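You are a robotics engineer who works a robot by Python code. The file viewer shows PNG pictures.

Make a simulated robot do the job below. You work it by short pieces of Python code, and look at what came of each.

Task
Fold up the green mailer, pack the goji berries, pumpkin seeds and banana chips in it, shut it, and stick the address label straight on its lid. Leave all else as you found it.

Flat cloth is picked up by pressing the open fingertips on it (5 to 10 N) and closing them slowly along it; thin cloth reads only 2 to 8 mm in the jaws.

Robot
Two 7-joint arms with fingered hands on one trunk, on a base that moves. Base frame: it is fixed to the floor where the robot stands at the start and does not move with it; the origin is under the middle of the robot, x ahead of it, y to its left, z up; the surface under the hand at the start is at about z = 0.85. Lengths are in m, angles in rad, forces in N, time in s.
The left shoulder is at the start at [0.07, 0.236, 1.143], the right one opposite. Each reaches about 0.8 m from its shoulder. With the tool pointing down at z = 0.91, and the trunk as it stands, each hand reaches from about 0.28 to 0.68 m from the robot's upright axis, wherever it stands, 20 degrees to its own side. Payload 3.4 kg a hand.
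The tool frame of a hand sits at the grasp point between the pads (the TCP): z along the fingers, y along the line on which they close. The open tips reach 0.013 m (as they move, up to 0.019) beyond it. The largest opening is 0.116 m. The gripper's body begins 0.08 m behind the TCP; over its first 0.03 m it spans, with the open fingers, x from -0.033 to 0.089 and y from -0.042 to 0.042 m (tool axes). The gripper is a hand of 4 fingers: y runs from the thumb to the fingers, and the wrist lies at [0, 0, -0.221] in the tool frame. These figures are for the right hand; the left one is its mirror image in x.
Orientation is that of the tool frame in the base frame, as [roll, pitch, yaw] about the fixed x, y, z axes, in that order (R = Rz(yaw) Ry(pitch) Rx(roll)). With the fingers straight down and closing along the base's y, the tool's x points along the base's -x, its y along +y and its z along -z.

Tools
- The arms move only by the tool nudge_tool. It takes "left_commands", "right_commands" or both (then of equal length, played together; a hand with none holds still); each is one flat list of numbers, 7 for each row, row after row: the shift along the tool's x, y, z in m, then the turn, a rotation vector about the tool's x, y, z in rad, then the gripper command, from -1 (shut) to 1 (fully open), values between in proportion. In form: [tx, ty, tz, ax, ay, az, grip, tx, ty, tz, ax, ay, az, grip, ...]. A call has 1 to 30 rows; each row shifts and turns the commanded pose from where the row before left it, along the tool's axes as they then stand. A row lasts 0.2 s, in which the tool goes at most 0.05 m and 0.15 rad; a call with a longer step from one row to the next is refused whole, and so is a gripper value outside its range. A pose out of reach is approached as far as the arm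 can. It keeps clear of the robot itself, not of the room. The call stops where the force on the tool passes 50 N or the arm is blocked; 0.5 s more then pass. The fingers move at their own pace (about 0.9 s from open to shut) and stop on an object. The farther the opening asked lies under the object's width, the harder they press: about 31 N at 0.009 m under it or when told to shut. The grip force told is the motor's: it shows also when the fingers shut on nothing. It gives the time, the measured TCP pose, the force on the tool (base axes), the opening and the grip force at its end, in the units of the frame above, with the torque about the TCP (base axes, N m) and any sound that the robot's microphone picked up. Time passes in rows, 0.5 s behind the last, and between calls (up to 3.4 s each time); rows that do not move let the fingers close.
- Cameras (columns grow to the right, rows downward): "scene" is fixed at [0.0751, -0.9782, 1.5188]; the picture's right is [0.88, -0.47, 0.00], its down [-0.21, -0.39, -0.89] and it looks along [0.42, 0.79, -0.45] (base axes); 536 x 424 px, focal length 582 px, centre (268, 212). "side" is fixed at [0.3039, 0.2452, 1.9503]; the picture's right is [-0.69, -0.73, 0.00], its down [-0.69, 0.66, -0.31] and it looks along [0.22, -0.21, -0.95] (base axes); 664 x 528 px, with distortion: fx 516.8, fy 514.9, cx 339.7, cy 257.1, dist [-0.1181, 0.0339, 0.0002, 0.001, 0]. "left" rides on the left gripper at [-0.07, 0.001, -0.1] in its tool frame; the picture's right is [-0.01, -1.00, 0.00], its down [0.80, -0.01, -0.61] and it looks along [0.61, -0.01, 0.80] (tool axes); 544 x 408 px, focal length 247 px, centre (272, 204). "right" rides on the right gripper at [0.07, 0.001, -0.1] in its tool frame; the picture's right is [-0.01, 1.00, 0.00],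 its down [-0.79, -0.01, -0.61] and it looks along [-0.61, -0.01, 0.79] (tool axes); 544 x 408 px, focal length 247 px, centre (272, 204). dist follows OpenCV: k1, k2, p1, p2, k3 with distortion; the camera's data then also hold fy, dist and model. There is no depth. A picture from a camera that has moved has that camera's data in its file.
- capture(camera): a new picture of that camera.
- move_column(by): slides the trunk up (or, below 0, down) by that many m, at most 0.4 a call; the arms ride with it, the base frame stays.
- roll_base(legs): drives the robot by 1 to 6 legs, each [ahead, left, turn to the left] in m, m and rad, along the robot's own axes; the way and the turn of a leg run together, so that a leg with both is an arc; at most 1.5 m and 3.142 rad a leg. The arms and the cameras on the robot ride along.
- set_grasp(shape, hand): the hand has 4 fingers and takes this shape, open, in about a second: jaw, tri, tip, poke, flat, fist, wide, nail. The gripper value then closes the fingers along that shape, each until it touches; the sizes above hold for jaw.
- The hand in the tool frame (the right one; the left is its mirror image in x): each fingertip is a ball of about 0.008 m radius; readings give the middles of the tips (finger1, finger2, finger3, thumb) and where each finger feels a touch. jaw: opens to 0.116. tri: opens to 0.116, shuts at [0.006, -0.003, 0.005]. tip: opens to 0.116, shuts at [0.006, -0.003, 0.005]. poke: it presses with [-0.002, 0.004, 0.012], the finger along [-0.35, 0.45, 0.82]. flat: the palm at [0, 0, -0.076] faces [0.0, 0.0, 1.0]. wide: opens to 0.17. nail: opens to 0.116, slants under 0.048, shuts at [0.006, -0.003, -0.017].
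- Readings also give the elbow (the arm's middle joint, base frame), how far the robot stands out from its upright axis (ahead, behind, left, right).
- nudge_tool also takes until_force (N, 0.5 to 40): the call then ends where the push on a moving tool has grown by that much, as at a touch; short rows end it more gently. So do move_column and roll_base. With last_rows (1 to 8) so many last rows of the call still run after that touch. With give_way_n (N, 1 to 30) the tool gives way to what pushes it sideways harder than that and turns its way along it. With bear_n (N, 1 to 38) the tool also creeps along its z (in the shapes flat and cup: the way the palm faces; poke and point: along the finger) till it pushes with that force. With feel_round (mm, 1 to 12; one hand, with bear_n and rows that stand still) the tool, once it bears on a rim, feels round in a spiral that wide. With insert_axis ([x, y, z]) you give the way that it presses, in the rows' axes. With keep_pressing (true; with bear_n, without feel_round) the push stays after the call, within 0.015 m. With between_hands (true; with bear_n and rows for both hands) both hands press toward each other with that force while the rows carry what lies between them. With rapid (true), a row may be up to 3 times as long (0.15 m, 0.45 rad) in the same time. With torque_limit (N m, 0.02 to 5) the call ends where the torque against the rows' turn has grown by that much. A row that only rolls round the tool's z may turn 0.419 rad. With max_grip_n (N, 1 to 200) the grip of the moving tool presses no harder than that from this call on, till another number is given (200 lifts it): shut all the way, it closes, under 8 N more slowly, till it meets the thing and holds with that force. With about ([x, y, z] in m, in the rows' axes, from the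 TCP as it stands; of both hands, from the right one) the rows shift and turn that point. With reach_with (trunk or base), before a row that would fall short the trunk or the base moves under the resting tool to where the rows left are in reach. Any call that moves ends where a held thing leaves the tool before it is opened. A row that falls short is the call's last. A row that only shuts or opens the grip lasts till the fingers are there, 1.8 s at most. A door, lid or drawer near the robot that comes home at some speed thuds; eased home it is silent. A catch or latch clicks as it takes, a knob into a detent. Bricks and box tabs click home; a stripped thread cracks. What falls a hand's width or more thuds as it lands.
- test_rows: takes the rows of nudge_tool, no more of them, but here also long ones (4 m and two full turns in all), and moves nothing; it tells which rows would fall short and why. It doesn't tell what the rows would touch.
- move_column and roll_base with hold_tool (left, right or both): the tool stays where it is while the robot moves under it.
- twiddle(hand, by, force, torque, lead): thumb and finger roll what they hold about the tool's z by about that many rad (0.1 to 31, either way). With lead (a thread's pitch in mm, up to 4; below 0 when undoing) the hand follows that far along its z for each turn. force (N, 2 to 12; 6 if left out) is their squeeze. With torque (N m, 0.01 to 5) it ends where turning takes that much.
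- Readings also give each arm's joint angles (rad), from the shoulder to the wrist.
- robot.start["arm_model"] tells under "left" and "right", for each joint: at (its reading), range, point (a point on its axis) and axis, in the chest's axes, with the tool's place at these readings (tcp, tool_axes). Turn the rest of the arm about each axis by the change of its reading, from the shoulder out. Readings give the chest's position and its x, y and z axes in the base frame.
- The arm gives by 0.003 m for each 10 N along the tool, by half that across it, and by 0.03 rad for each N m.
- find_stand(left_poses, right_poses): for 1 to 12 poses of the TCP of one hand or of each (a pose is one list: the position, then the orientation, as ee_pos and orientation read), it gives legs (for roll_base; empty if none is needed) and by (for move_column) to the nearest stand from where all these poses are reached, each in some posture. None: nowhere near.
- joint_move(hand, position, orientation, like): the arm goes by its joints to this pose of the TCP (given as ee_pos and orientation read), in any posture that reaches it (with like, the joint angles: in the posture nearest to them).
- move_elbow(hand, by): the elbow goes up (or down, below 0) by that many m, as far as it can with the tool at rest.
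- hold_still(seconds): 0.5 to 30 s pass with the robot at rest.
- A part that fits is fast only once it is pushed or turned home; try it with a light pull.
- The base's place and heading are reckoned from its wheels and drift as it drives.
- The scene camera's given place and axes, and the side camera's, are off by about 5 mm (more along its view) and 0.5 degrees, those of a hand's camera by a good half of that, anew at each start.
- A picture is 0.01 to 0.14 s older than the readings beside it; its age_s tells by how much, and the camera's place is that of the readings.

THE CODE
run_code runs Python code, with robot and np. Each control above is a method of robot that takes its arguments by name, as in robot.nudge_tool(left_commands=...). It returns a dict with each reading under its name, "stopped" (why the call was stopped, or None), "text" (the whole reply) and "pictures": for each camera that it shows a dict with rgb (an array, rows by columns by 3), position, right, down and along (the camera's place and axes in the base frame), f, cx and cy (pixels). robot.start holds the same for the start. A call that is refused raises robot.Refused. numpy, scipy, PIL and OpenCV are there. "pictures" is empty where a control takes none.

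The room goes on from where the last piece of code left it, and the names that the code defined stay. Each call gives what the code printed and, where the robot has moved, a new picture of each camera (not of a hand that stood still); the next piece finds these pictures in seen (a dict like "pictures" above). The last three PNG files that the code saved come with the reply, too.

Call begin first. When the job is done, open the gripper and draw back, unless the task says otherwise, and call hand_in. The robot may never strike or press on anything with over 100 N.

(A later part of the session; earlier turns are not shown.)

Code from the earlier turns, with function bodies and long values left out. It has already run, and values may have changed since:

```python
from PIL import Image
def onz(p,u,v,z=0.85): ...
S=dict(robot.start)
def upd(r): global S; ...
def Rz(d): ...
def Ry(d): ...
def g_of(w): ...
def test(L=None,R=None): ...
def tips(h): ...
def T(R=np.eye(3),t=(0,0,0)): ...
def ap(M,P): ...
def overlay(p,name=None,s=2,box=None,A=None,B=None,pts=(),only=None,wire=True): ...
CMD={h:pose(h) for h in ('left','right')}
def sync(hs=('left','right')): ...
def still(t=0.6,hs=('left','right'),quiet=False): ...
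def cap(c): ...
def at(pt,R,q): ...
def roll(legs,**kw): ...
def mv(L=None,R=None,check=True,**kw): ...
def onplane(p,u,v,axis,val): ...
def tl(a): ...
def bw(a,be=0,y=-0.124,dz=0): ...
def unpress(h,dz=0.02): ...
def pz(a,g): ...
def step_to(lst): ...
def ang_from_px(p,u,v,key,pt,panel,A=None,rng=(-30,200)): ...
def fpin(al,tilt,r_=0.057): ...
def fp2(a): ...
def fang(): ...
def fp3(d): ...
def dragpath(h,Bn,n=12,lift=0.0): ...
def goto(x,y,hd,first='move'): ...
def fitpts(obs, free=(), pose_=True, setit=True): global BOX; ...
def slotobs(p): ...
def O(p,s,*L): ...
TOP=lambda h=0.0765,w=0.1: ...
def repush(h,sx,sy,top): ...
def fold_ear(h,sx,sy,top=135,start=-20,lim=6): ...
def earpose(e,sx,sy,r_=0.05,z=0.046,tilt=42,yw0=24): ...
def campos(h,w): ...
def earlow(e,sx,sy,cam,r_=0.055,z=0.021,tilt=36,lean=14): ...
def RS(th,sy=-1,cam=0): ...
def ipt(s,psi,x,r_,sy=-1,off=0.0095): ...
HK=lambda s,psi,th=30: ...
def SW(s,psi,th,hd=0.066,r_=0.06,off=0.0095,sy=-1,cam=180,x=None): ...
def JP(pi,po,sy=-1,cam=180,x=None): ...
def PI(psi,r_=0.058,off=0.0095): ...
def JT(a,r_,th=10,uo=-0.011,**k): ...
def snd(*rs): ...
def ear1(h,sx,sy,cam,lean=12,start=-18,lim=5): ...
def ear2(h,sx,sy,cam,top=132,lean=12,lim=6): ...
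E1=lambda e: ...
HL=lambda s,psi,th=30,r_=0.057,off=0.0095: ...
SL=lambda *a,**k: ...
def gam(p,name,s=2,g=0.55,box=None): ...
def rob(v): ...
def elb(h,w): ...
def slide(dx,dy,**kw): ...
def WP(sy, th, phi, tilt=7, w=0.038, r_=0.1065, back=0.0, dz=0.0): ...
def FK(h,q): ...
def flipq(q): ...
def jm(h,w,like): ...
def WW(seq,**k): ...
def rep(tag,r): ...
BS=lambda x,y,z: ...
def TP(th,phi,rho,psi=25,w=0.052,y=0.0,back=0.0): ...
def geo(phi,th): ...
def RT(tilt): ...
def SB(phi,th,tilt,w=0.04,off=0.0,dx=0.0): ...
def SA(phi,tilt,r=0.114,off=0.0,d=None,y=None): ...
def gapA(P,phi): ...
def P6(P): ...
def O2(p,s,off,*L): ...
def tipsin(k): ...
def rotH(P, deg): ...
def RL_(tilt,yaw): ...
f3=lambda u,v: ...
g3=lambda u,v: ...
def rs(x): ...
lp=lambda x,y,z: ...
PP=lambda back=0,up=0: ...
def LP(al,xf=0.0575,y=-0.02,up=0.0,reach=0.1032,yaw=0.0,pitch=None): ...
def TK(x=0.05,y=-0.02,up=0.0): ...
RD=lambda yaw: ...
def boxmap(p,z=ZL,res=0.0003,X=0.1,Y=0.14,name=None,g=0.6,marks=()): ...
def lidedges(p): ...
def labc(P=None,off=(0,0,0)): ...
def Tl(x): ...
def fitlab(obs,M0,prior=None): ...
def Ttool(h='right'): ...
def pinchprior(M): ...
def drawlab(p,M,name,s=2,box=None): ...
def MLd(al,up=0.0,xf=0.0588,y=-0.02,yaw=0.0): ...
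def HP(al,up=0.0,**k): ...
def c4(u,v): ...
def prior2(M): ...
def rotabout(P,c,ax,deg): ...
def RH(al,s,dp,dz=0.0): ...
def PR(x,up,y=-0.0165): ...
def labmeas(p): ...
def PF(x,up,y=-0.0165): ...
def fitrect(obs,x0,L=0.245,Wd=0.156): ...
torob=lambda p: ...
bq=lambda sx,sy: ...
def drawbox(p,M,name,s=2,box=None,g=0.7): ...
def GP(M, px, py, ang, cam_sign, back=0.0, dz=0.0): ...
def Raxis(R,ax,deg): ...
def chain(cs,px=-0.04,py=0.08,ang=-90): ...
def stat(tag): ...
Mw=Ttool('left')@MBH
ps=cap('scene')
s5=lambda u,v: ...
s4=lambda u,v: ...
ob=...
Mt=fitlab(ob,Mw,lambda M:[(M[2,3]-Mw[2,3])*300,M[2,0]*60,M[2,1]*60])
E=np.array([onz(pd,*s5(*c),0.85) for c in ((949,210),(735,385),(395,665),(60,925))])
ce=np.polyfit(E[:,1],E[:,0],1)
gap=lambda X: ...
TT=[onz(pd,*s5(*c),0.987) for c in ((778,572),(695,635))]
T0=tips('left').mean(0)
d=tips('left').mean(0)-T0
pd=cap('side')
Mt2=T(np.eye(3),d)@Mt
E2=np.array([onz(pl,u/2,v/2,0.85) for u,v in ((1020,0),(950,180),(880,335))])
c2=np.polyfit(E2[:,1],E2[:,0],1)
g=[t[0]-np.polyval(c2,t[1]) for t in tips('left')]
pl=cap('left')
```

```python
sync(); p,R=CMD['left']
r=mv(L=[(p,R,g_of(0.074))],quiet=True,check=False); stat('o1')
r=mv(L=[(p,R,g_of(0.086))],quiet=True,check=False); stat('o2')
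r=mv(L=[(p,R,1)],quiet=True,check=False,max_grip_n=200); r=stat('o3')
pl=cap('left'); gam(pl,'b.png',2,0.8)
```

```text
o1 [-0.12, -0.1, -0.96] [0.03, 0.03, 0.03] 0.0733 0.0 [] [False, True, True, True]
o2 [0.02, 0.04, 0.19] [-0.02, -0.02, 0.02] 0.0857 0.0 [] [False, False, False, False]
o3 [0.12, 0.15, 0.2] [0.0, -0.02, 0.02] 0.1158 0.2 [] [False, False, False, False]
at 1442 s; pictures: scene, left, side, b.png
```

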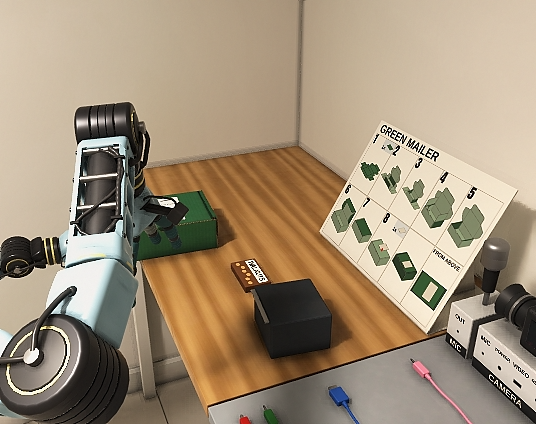

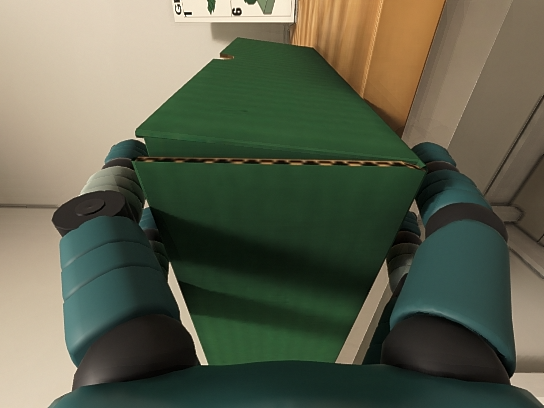

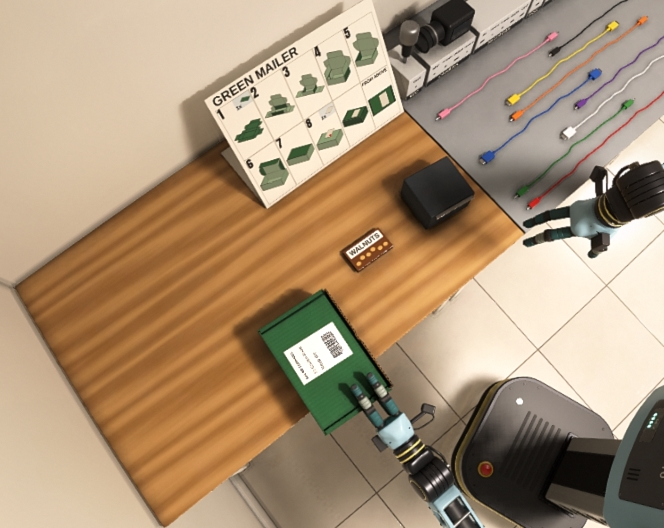

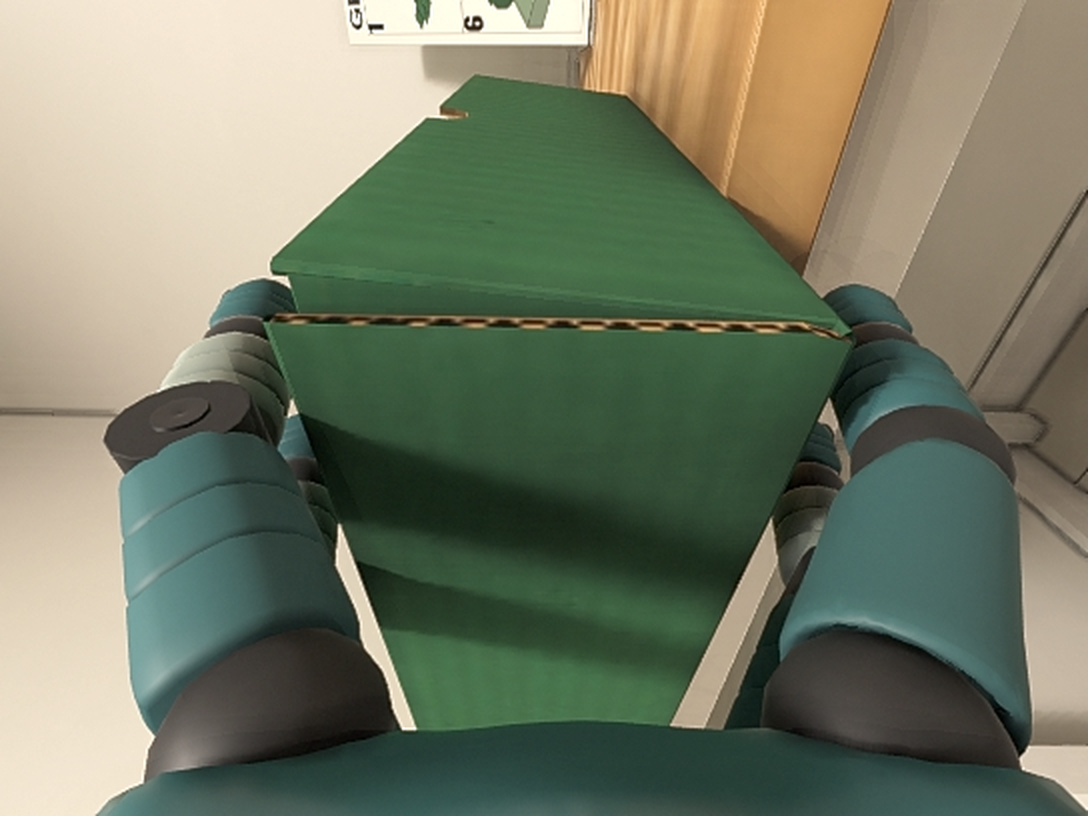

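```python
r=slide(-0.12,0.008,until_force=4); stat('back')
r=upd(robot.move_column(by=0.12)); still(0.6,quiet=True); sync(); Hd=np.degrees(S['robot x, y, heading'][2]); print(S['chest position'])
p,R=CMD['left']; Rdn=Raxis(R,np.cross(R[:,2],[0,0,-1])/np.linalg.norm(np.cross(R[:,2],[0,0,-1])),80)
RPU=lambda yaw,tilt=20: Rz(yaw)@Ry(-tilt)@np.diag([-1.,1,-1])
Wl=[(rob([0.50,0.19,1.02]),Rdn,1),(rob([0.42,0.22,1.04]),RPU(Hd),1)]
r=mv(L=Wl,step=0.02,astep=0.1)
r=goto(-0.16,0.0,0,first='move'); r=still(0.6)
pl=cap('left'); gam(pl,'a.png',2,0.8)
```

```text
robot [-0.337, -0.14, 0.331] [0.626, 0.263, 0.419, 0.542] None
back [-0.22, -0.05, -0.19] [0.0, 0.0, -0.01] 0.1158 0.1 [] [False, False, False, False]
[-0.3321, -0.139, 1.2259]
t=1457.2
 l p=[-0.0132  0.2036  1.0402] box=[-0.484   0.0748  0.1887] o=[-179.9   20.5 -160.8] F=[0.6, -1.0, -0.5] T=[-0.03, -0.02, 0.0] open=0.1159 gf=0.1 elbow=[-0.3   0.36  1.13]
robot [-0.147, 0.0035, -0.003] [0.502, 0.263, 0.537, 0.542] None
t=1461.9
 l p=[0.2646 0.2235 1.0417] box=[-0.2055  0.0704  0.1902] o=[-179.8   20.1 -179.6] F=[-0.5, 0.4, 0.2] T=[-0.01, 0.01, 0.02] open=0.1159 gf=0.1 elbow=[0.04 0.47 1.13]
 r p=[ 0.2698 -0.2552  1.197 ] box=[-0.2421 -0.4069  0.3455] o=[-169.8   -0.1  -65.4] F=[0.6, -0.3, 0.5] T=[0.0, 0.03, 0.0] open=0.1160 gf=0.0 elbow=[ 0.05 -0.47  1.27]
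  left_mean force: [-0.09, 0.11, -0.55]
  right_mean force: [-0.13, 0.0, 0.14]
at 1462 s; pictures: scene, right, left, side, a.png
```

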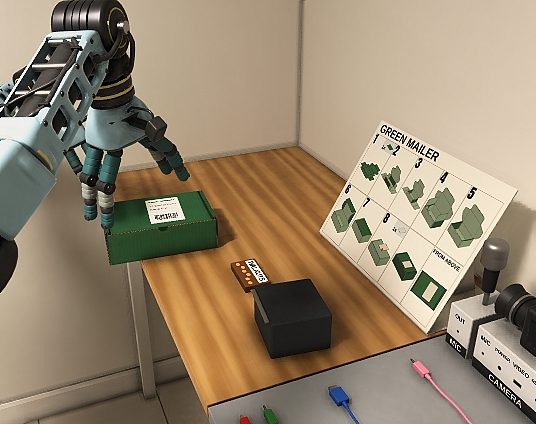

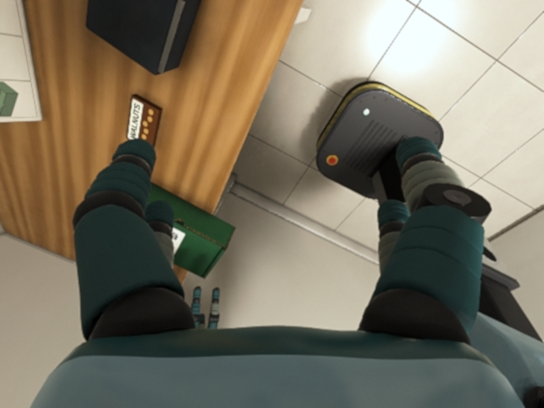

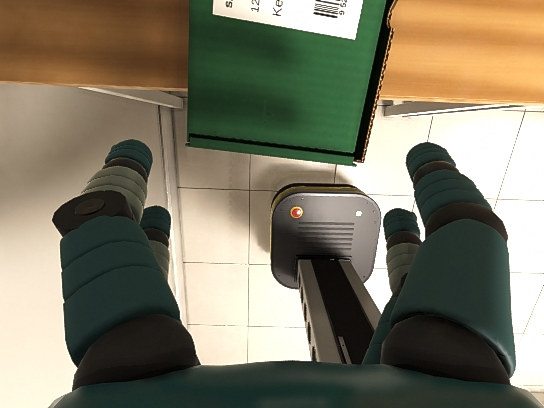

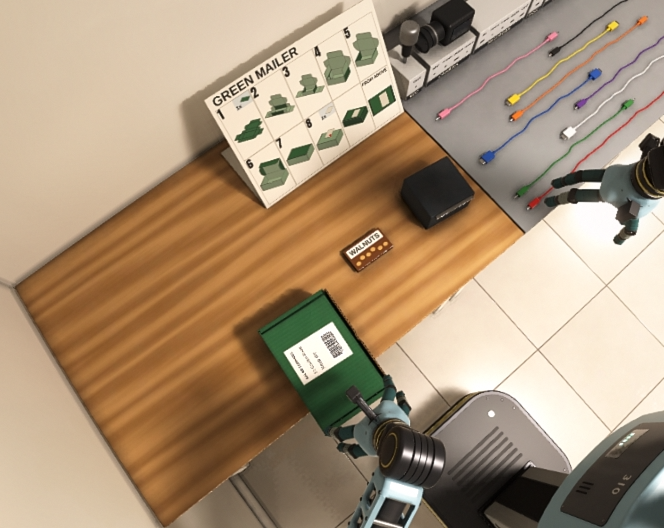

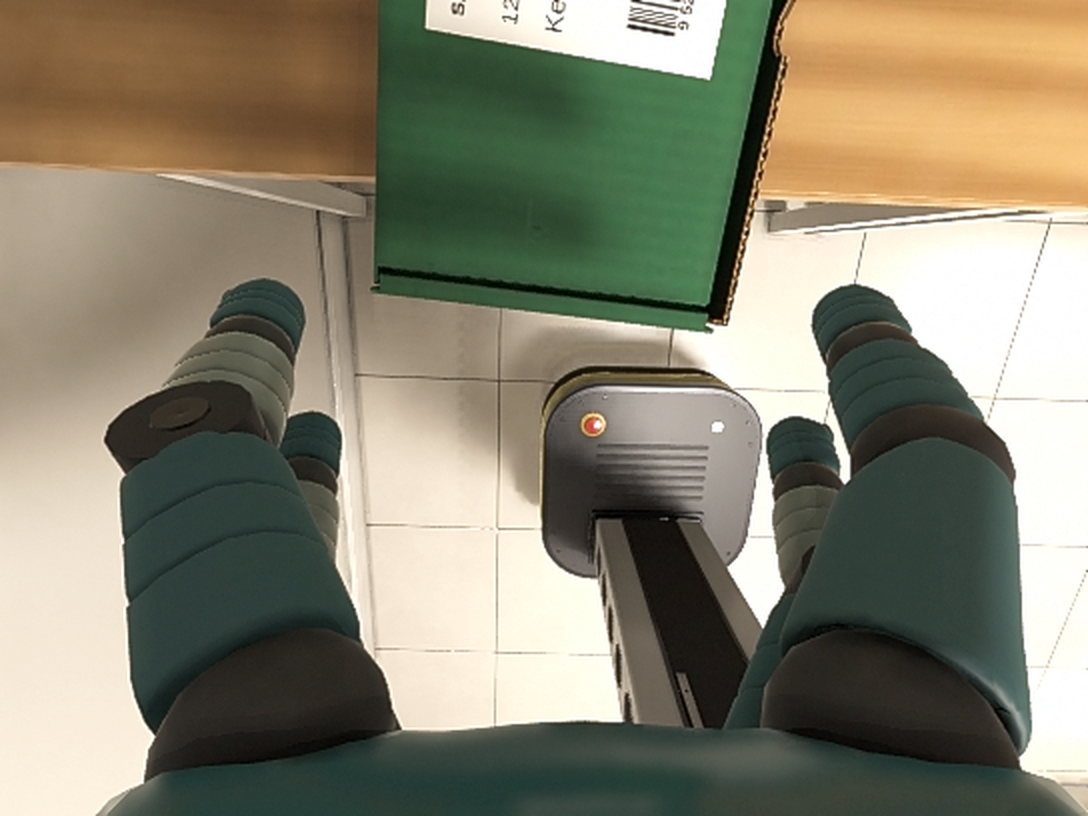

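```python
A_,B_=onz(pl,371/2,291/2,0.93),onz(pl,712/2,331/2,0.93); print(A_.round(4),B_.round(4),np.linalg.norm(A_-B_))
e=(A_-B_)/np.linalg.norm(A_-B_); yaw=np.degrees(np.arctan2(-e[0],e[1])); fw=Rz(yaw)@[1,0,0]; Cn=(A_+B_)/2; print(yaw,Cn, onz(pl,200/2,175/2,0.85),onz(pl,900/2,205/2,0.85))
RPp=RPU(yaw,25); gP=g_of(0.08)
def PU(d,z): c=Cn+fw*(d-0.009); return at([c[0],c[1],z],RPp,np.array([-0.019,0,0.005]))
print([ (PU(0,0.885)[0]+RPp@np.array([s*0.019,0,0.005])).round(3) for s in (1,-1)])
t=test(L=[(*PU(-0.035,1.0),gP),(*PU(-0.035,0.885),gP),(*PU(0.165,0.885),gP),(*PU(0.12,0.885),gP),(*PU(0.10,1.02),gP)])
r=mv(L=[(*PU(-0.035,1.0),gP)],step=0.02,quiet=True)
r=mv(L=[(*PU(-0.035,0.885),gP)],step=0.01,until_force=2.5)
```

```text
[0.2801 0.3025 0.93  ] [0.2658 0.1499 0.93  ] 0.1532915040784153
-5.372461118888661 [0.2729 0.2262 0.93  ] [0.3357 0.4196 0.85  ] [0.3291 0.0228 0.85  ]
[array([0.23 , 0.23 , 0.869]), array([0.264, 0.227, 0.885])]
left hand would fall short: row 1, 2 (row 1: joint 4 at its end (1 is at the shoulder); short by 0.039 m and 0.07 rad; another posture of the arm reaches the last pose; with reach_with the robot looks for a place from which the rows are in reach)
left fingertips at the last pose, as now bent (base frame): [[0.37, 0.283, 1.019], [0.336, 0.286, 1.003], [0.324, 0.155, 1.003], [0.358, 0.151, 1.019]]
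Traceback (most recent call last):
  File "code214", line 8, in <module>
    r=mv(L=[(*PU(-0.035,1.0),gP)],step=0.02,quiet=True)
  File "code30", line 11, in mv
    raise Halt(t['text'][:900])
Halt: left hand would fall short: row 1, 2 (row 1: joint 4 at its end (1 is at the shoulder); short by 0.004 m and 0.0 rad; the last pose is in reach with the trunk moved by 0.1 m; with reach_with the robot looks for a place from which the rows are in reach)
left fingertips at the last pose, as now bent (base frame): [[0.236, 0.295, 0.999], [0.202, 0.299, 0.983], [0.189, 0.167, 0.983], [0.224, 0.164, 0.999]]
at 1462 s; pictures: scene, side
```

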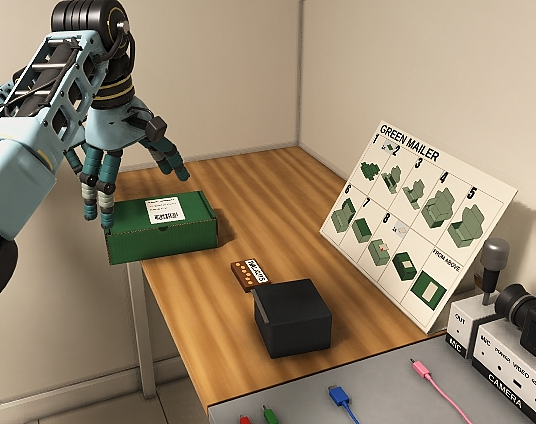

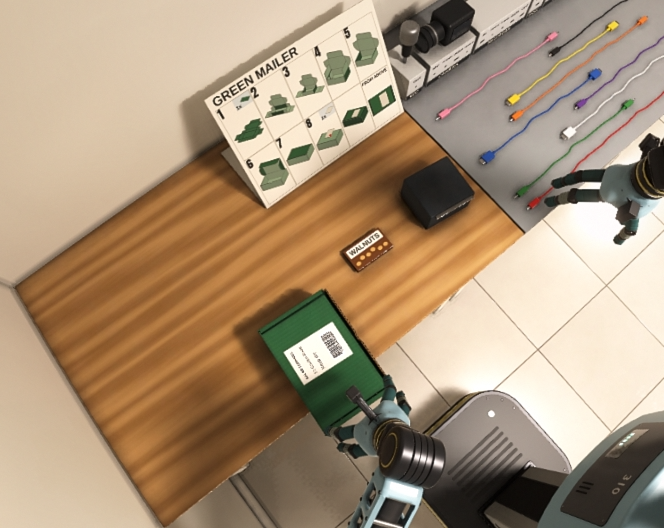

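```python
r=upd(robot.move_column(by=0.1)); still(0.6,quiet=True); sync()
RPp=RPU(yaw,17)
W0=[(CMD['left'][0]+[0,0,-0.12],RPp,gP),(*PU(-0.03,0.97),gP)]
t=test(L=W0+[(*PU(-0.03,0.888),gP),(*PU(0.165,0.888),gP),(*PU(0.13,0.888),gP),(*PU(0.11,1.02),gP)])
r=mv(L=W0,step=0.02,quiet=True)
r=mv(L=[(*PU(-0.03,0.888),gP)],step=0.01,until_force=2.5)
```

```text
every row is in reach
left fingertips at the last pose, as now bent (base frame): [[0.379, 0.283, 1.021], [0.343, 0.286, 1.01], [0.331, 0.155, 1.009], [0.367, 0.151, 1.02]]
t=1470.8
 l p=[0.2124 0.2321 0.8871] box=[-0.2568  0.0835  0.0356] o=[180.   17.  174.4] F=[-0.5, -0.1, -0.9] T=[0.01, -0.02, -0.02] open=0.0793 gf=0.0 elbow=[-0.03  0.47  1.19]
at 1471 s; pictures: scene, right, left, side
```

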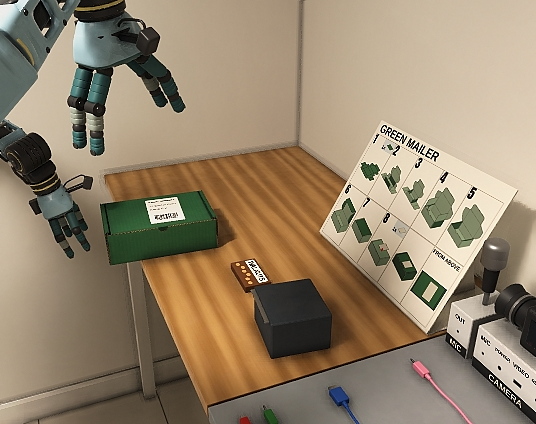

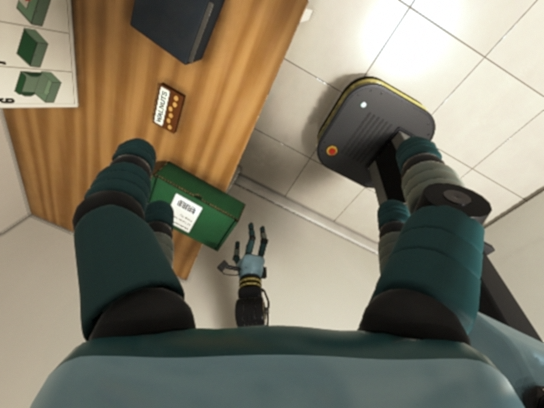

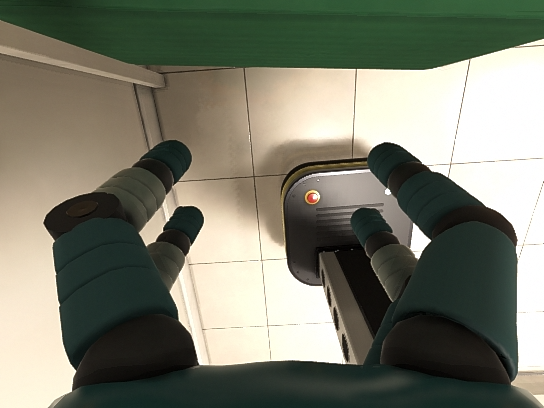

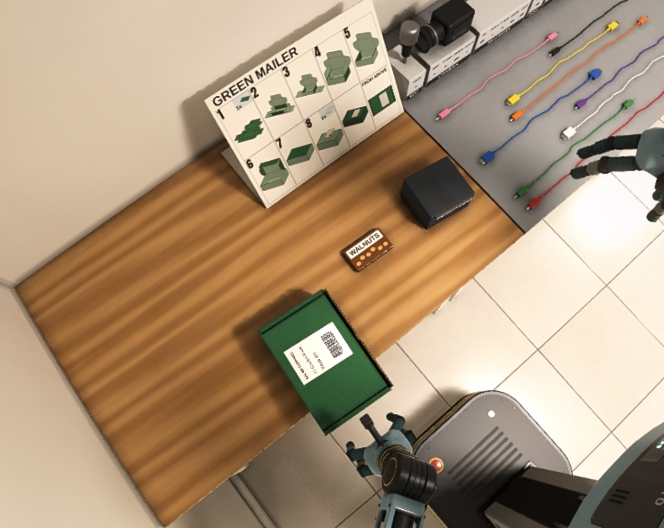

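```python
r=mv(L=[(*PU(0.08,0.888),gP)],step=0.004,until_force=6); print(snd(r))
```

```text
t=1476.9
 l p=[0.3233 0.2223 0.8884] box=[-0.1472  0.0641  0.0369] o=[180.   17.  174.4] F=[-1.1, 0.1, 0.3] T=[0.02, 0.0, 0.03] open=0.0792 gf=0.1 elbow=[0.03 0.42 1.16]
  left_touch: [[-0.026, 0.0483, 0.0071], None, None, [-0.0268, -0.048, 0.0058]]
[]
at 1477 s; pictures: scene, left, side
```

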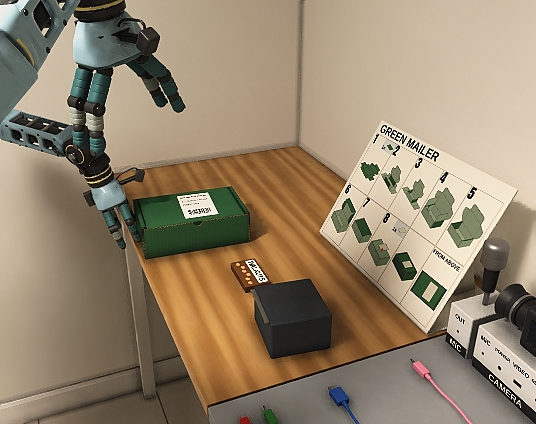

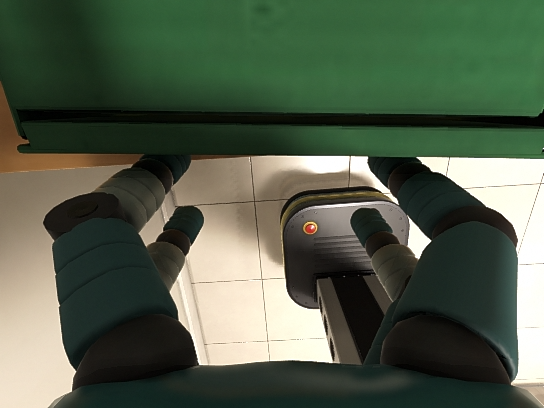

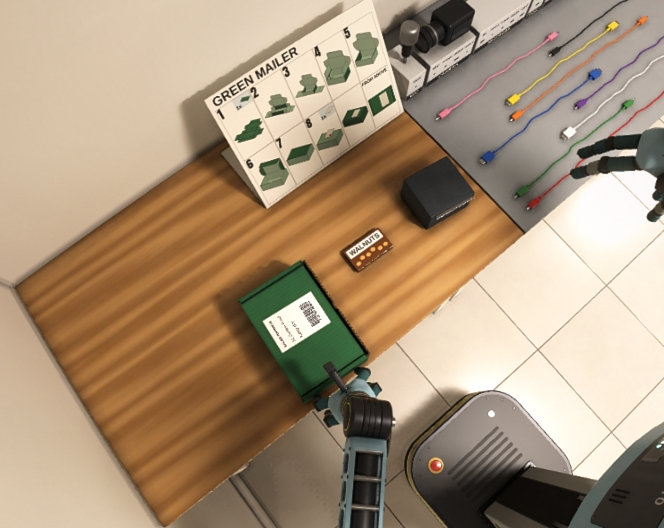

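```python
r=mv(L=[(*PU(0.15,0.888),gP)],step=0.004,until_force=6); print(snd(r))
r=mv(L=[(*PU(0.12,0.888),gP),(*PU(0.11,1.03),gP)],step=0.012,quiet=True)
cen=Cn+fw*(0.15+0.122); BOX=[cen[0],cen[1],yaw+90]
r=roll([[0.15,0,0]]); 
VI=(np.array([cen[0]+0.005,cen[1],1.14]),RPU(yaw,24))
r=mv(L=[(CMD['left'][0]*[1,1,0]+[0,0,1.08],RPp,1),(*VI,1)],step=0.02); still(0.8,quiet=True)
pl=cap('left'); gam(pl,'a.png',2,0.8); boxmap(pl,name='b.png');
```

```text
t=1481.0
 l p=[0.3933 0.2148 0.8909] box=[-0.0781  0.0505  0.0394] o=[180.   17.  174.4] F=[-1.5, 1.0, 0.3] T=[-0.01, 0.01, 0.01] open=0.0804 gf=0.1 elbow=[0.07 0.39 1.15]
  left_touch: [[-0.0263, 0.0479, 0.0078], None, None, [-0.0257, -0.0473, 0.0068]]
[]
robot [-0.001, 0.0021, -0.003] [0.559, 0.263, 0.505, 0.542] None
t=1489.6
 l p=[0.5487 0.2009 1.1435] box=[ 0.0006 -0.0049  0.292 ] o=[-179.9   23.9  174.6] F=[-0.7, -1.2, -1.2] T=[-0.01, -0.01, 0.05] open=0.1161 gf=0.0 elbow=[0.26 0.4  1.22]
at 1490 s; pictures: scene, right, left, side, a.png, b.png
```

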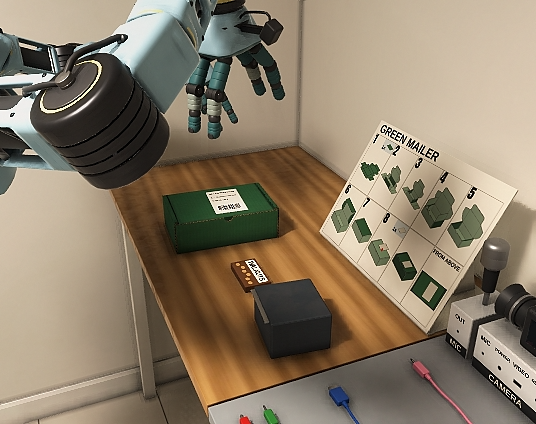

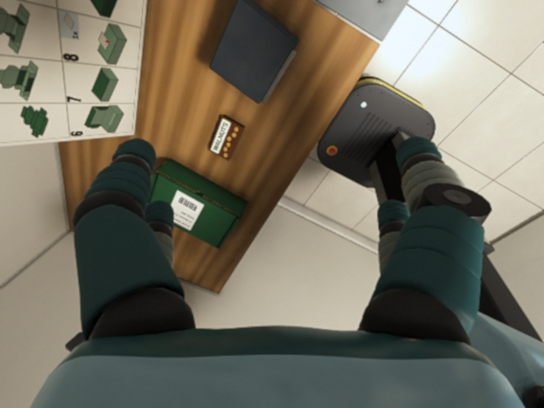

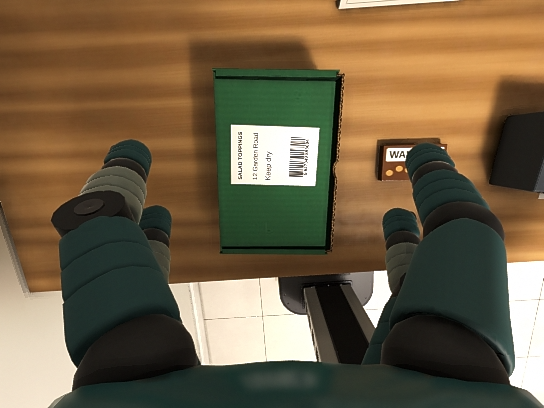

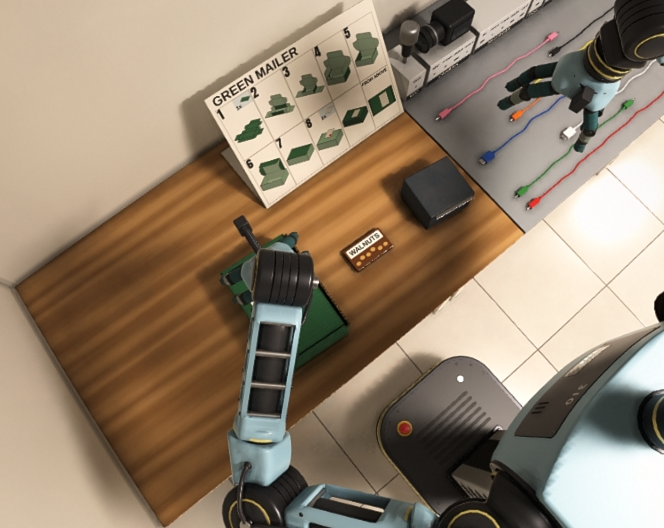

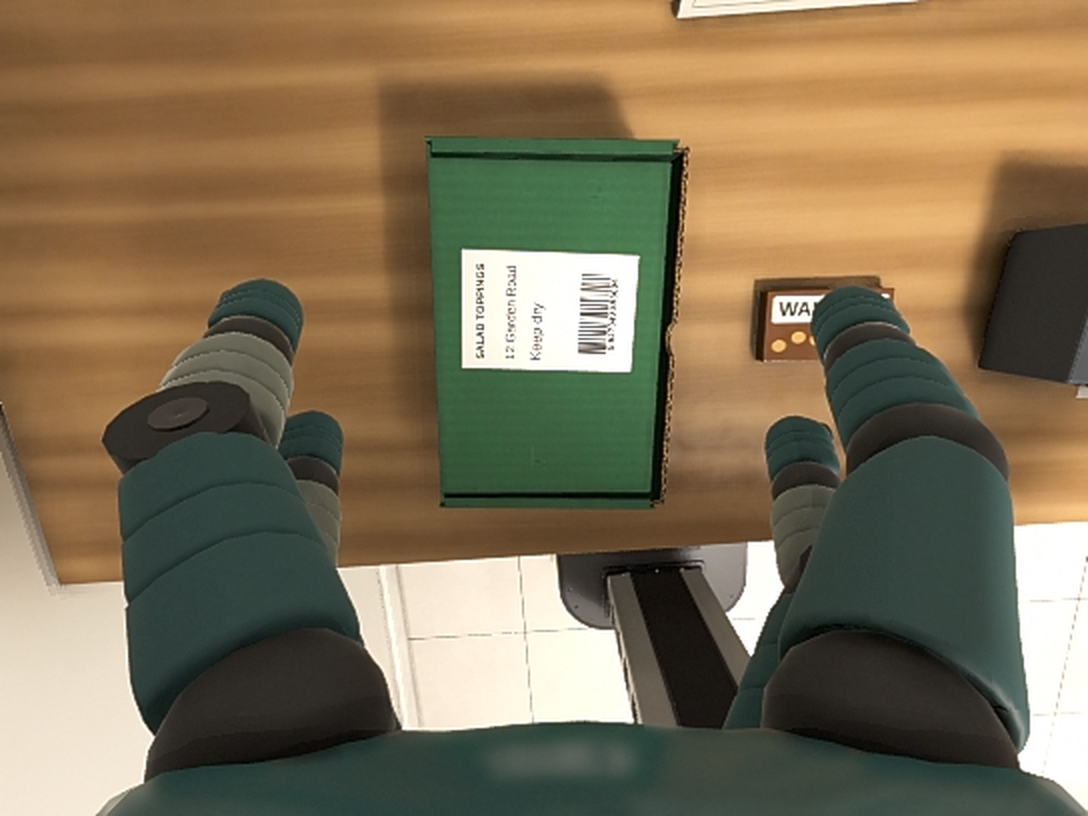

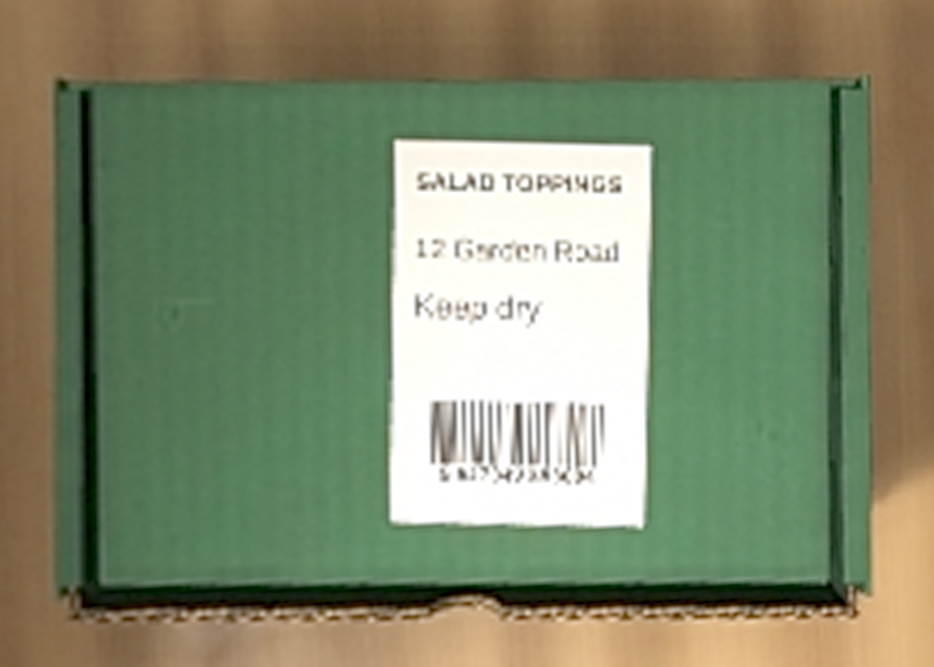

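```python
print(labmeas(pl))
r=roll([[-0.40,-0.03,0]]); r=still(3.0); print(snd(r))
ps=cap('scene'); pd=cap('side'); s0=robot.start['pictures']
im=Image.new('RGB',(1328,528)); im.paste(Image.fromarray(s0['side']['rgb']),(0,0)); im.paste(Image.fromarray(pd['rgb']),(664,0)); im.save('a.png')
Image.blend(Image.fromarray(s0['scene']['rgb']),Image.fromarray(ps['rgb']),0.5).resize((1072,848),Image.LANCZOS).save('b.png')
overlay(ps,'c.png',6,box=(145,165,305,275),wire=False);
```

```text
(0.0, -0.0158, 78.2, 115.8, 1.13)
robot [-0.412, -0.0362, -0.002] [0.589, 0.263, 0.485, 0.542] None
t=1497.2
 l p=[0.1363 0.174  1.1436] box=[-0.0648  0.4032  0.2921] o=[-179.8   23.8  175. ] F=[-0.4, 0.3, -0.6] T=[0.04, 0.04, -0.01] open=0.1161 gf=0.1 elbow=[-0.15  0.38  1.22]
 r p=[ 0.0096 -0.2839  1.298 ] box=[-0.5325  0.4864  0.4465] o=[-169.8    0.1  -65. ] F=[1.2, -1.1, 0.3] T=[0.01, -0.01, -0.03] open=0.1160 gf=0.1 elbow=[-0.2  -0.5   1.37]
  left_mean force: [0.01, -0.15, -0.07]
  right_mean force: [0.03, 0.14, -0.09]
[]
at 1497 s; pictures: scene, right, left, side, a.png, b.png, c.png
```

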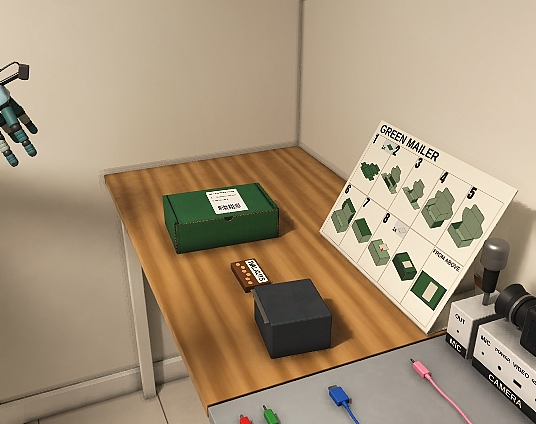

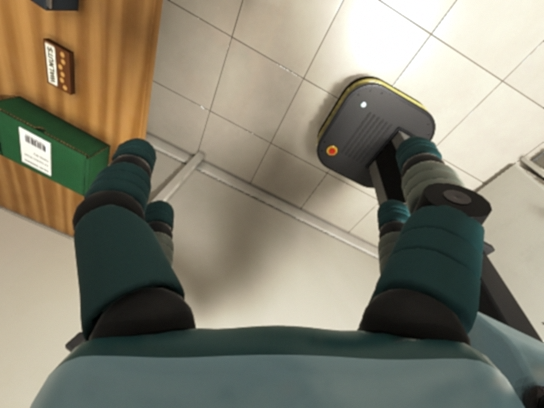

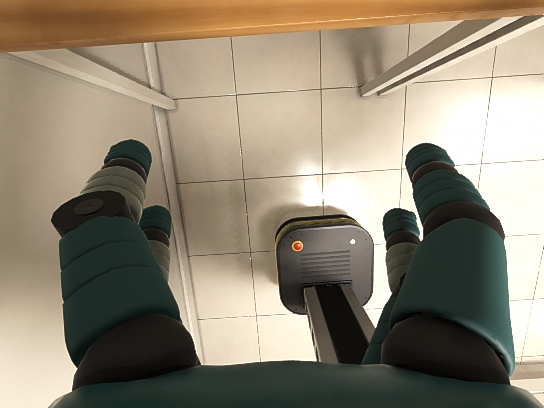

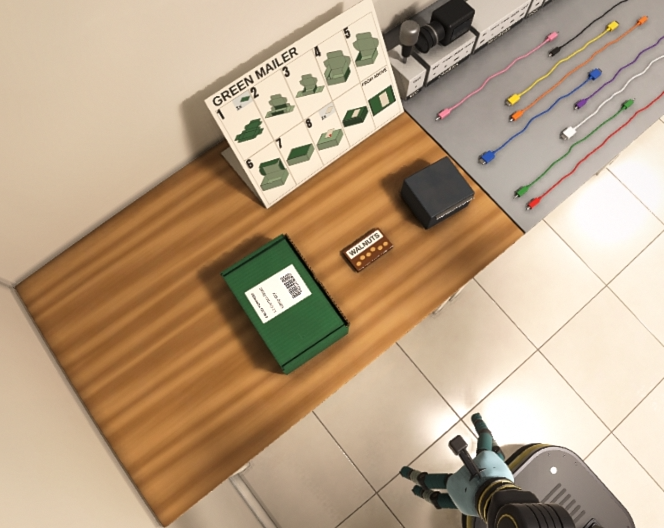

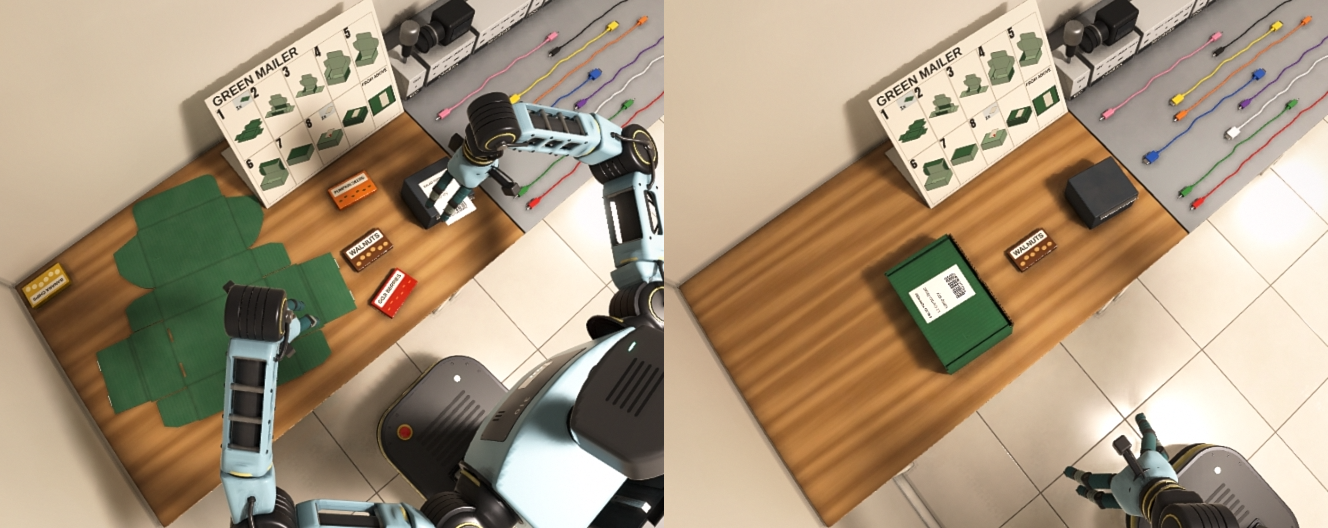

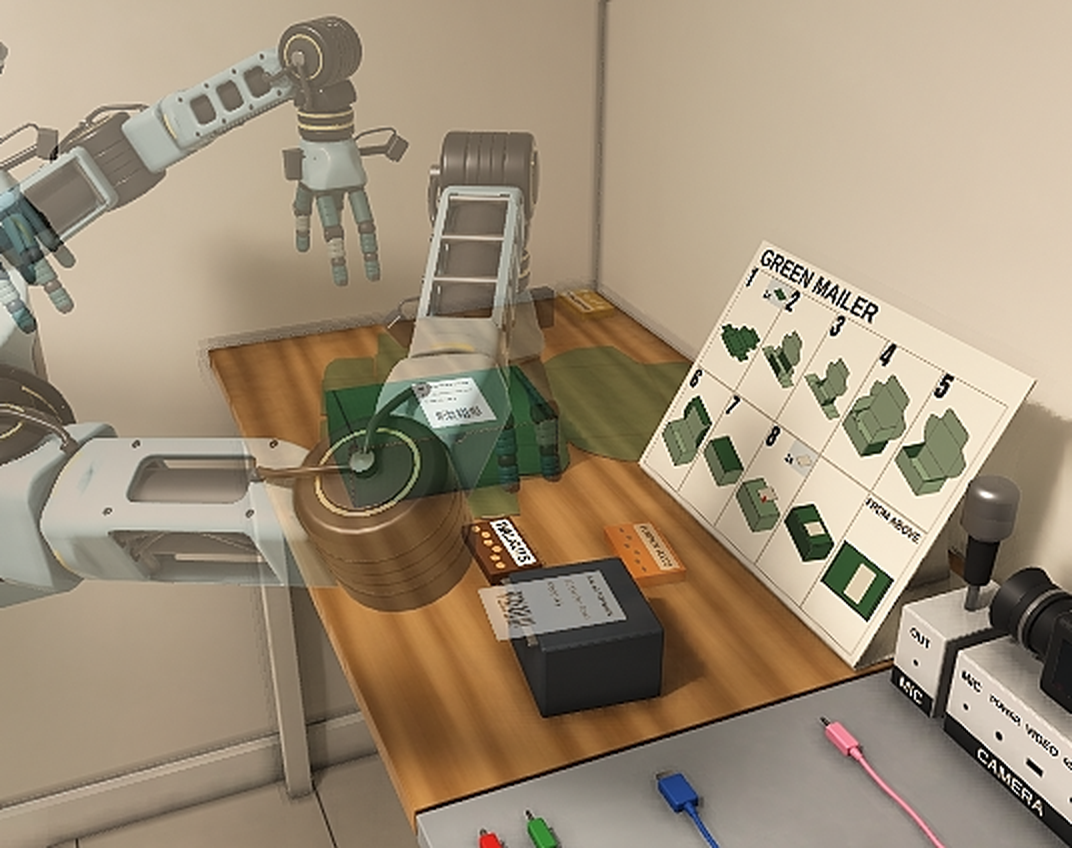

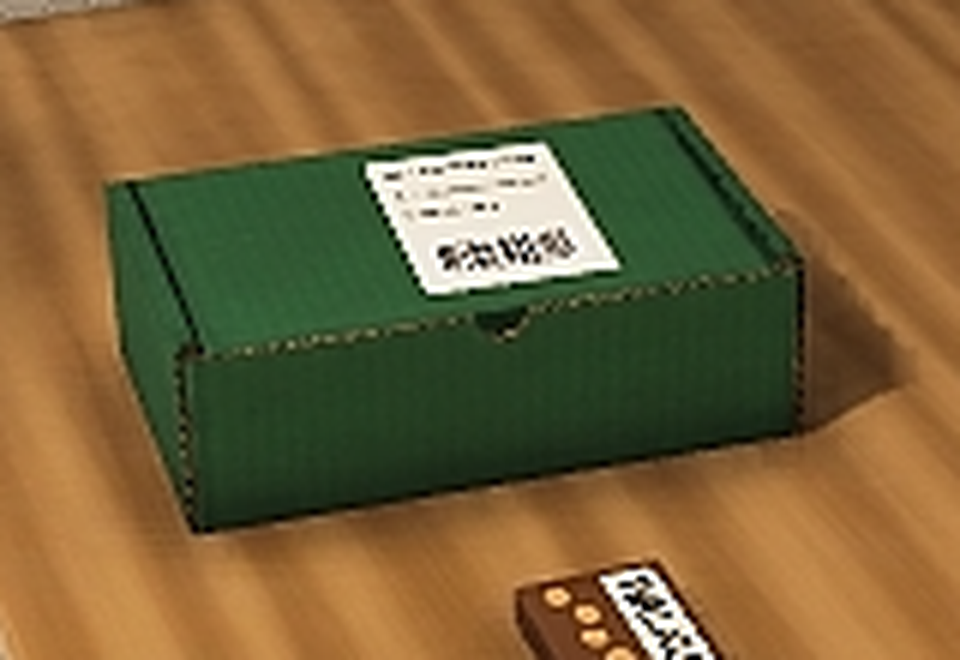

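Request:
hand_in()

```text
Handed in.
```

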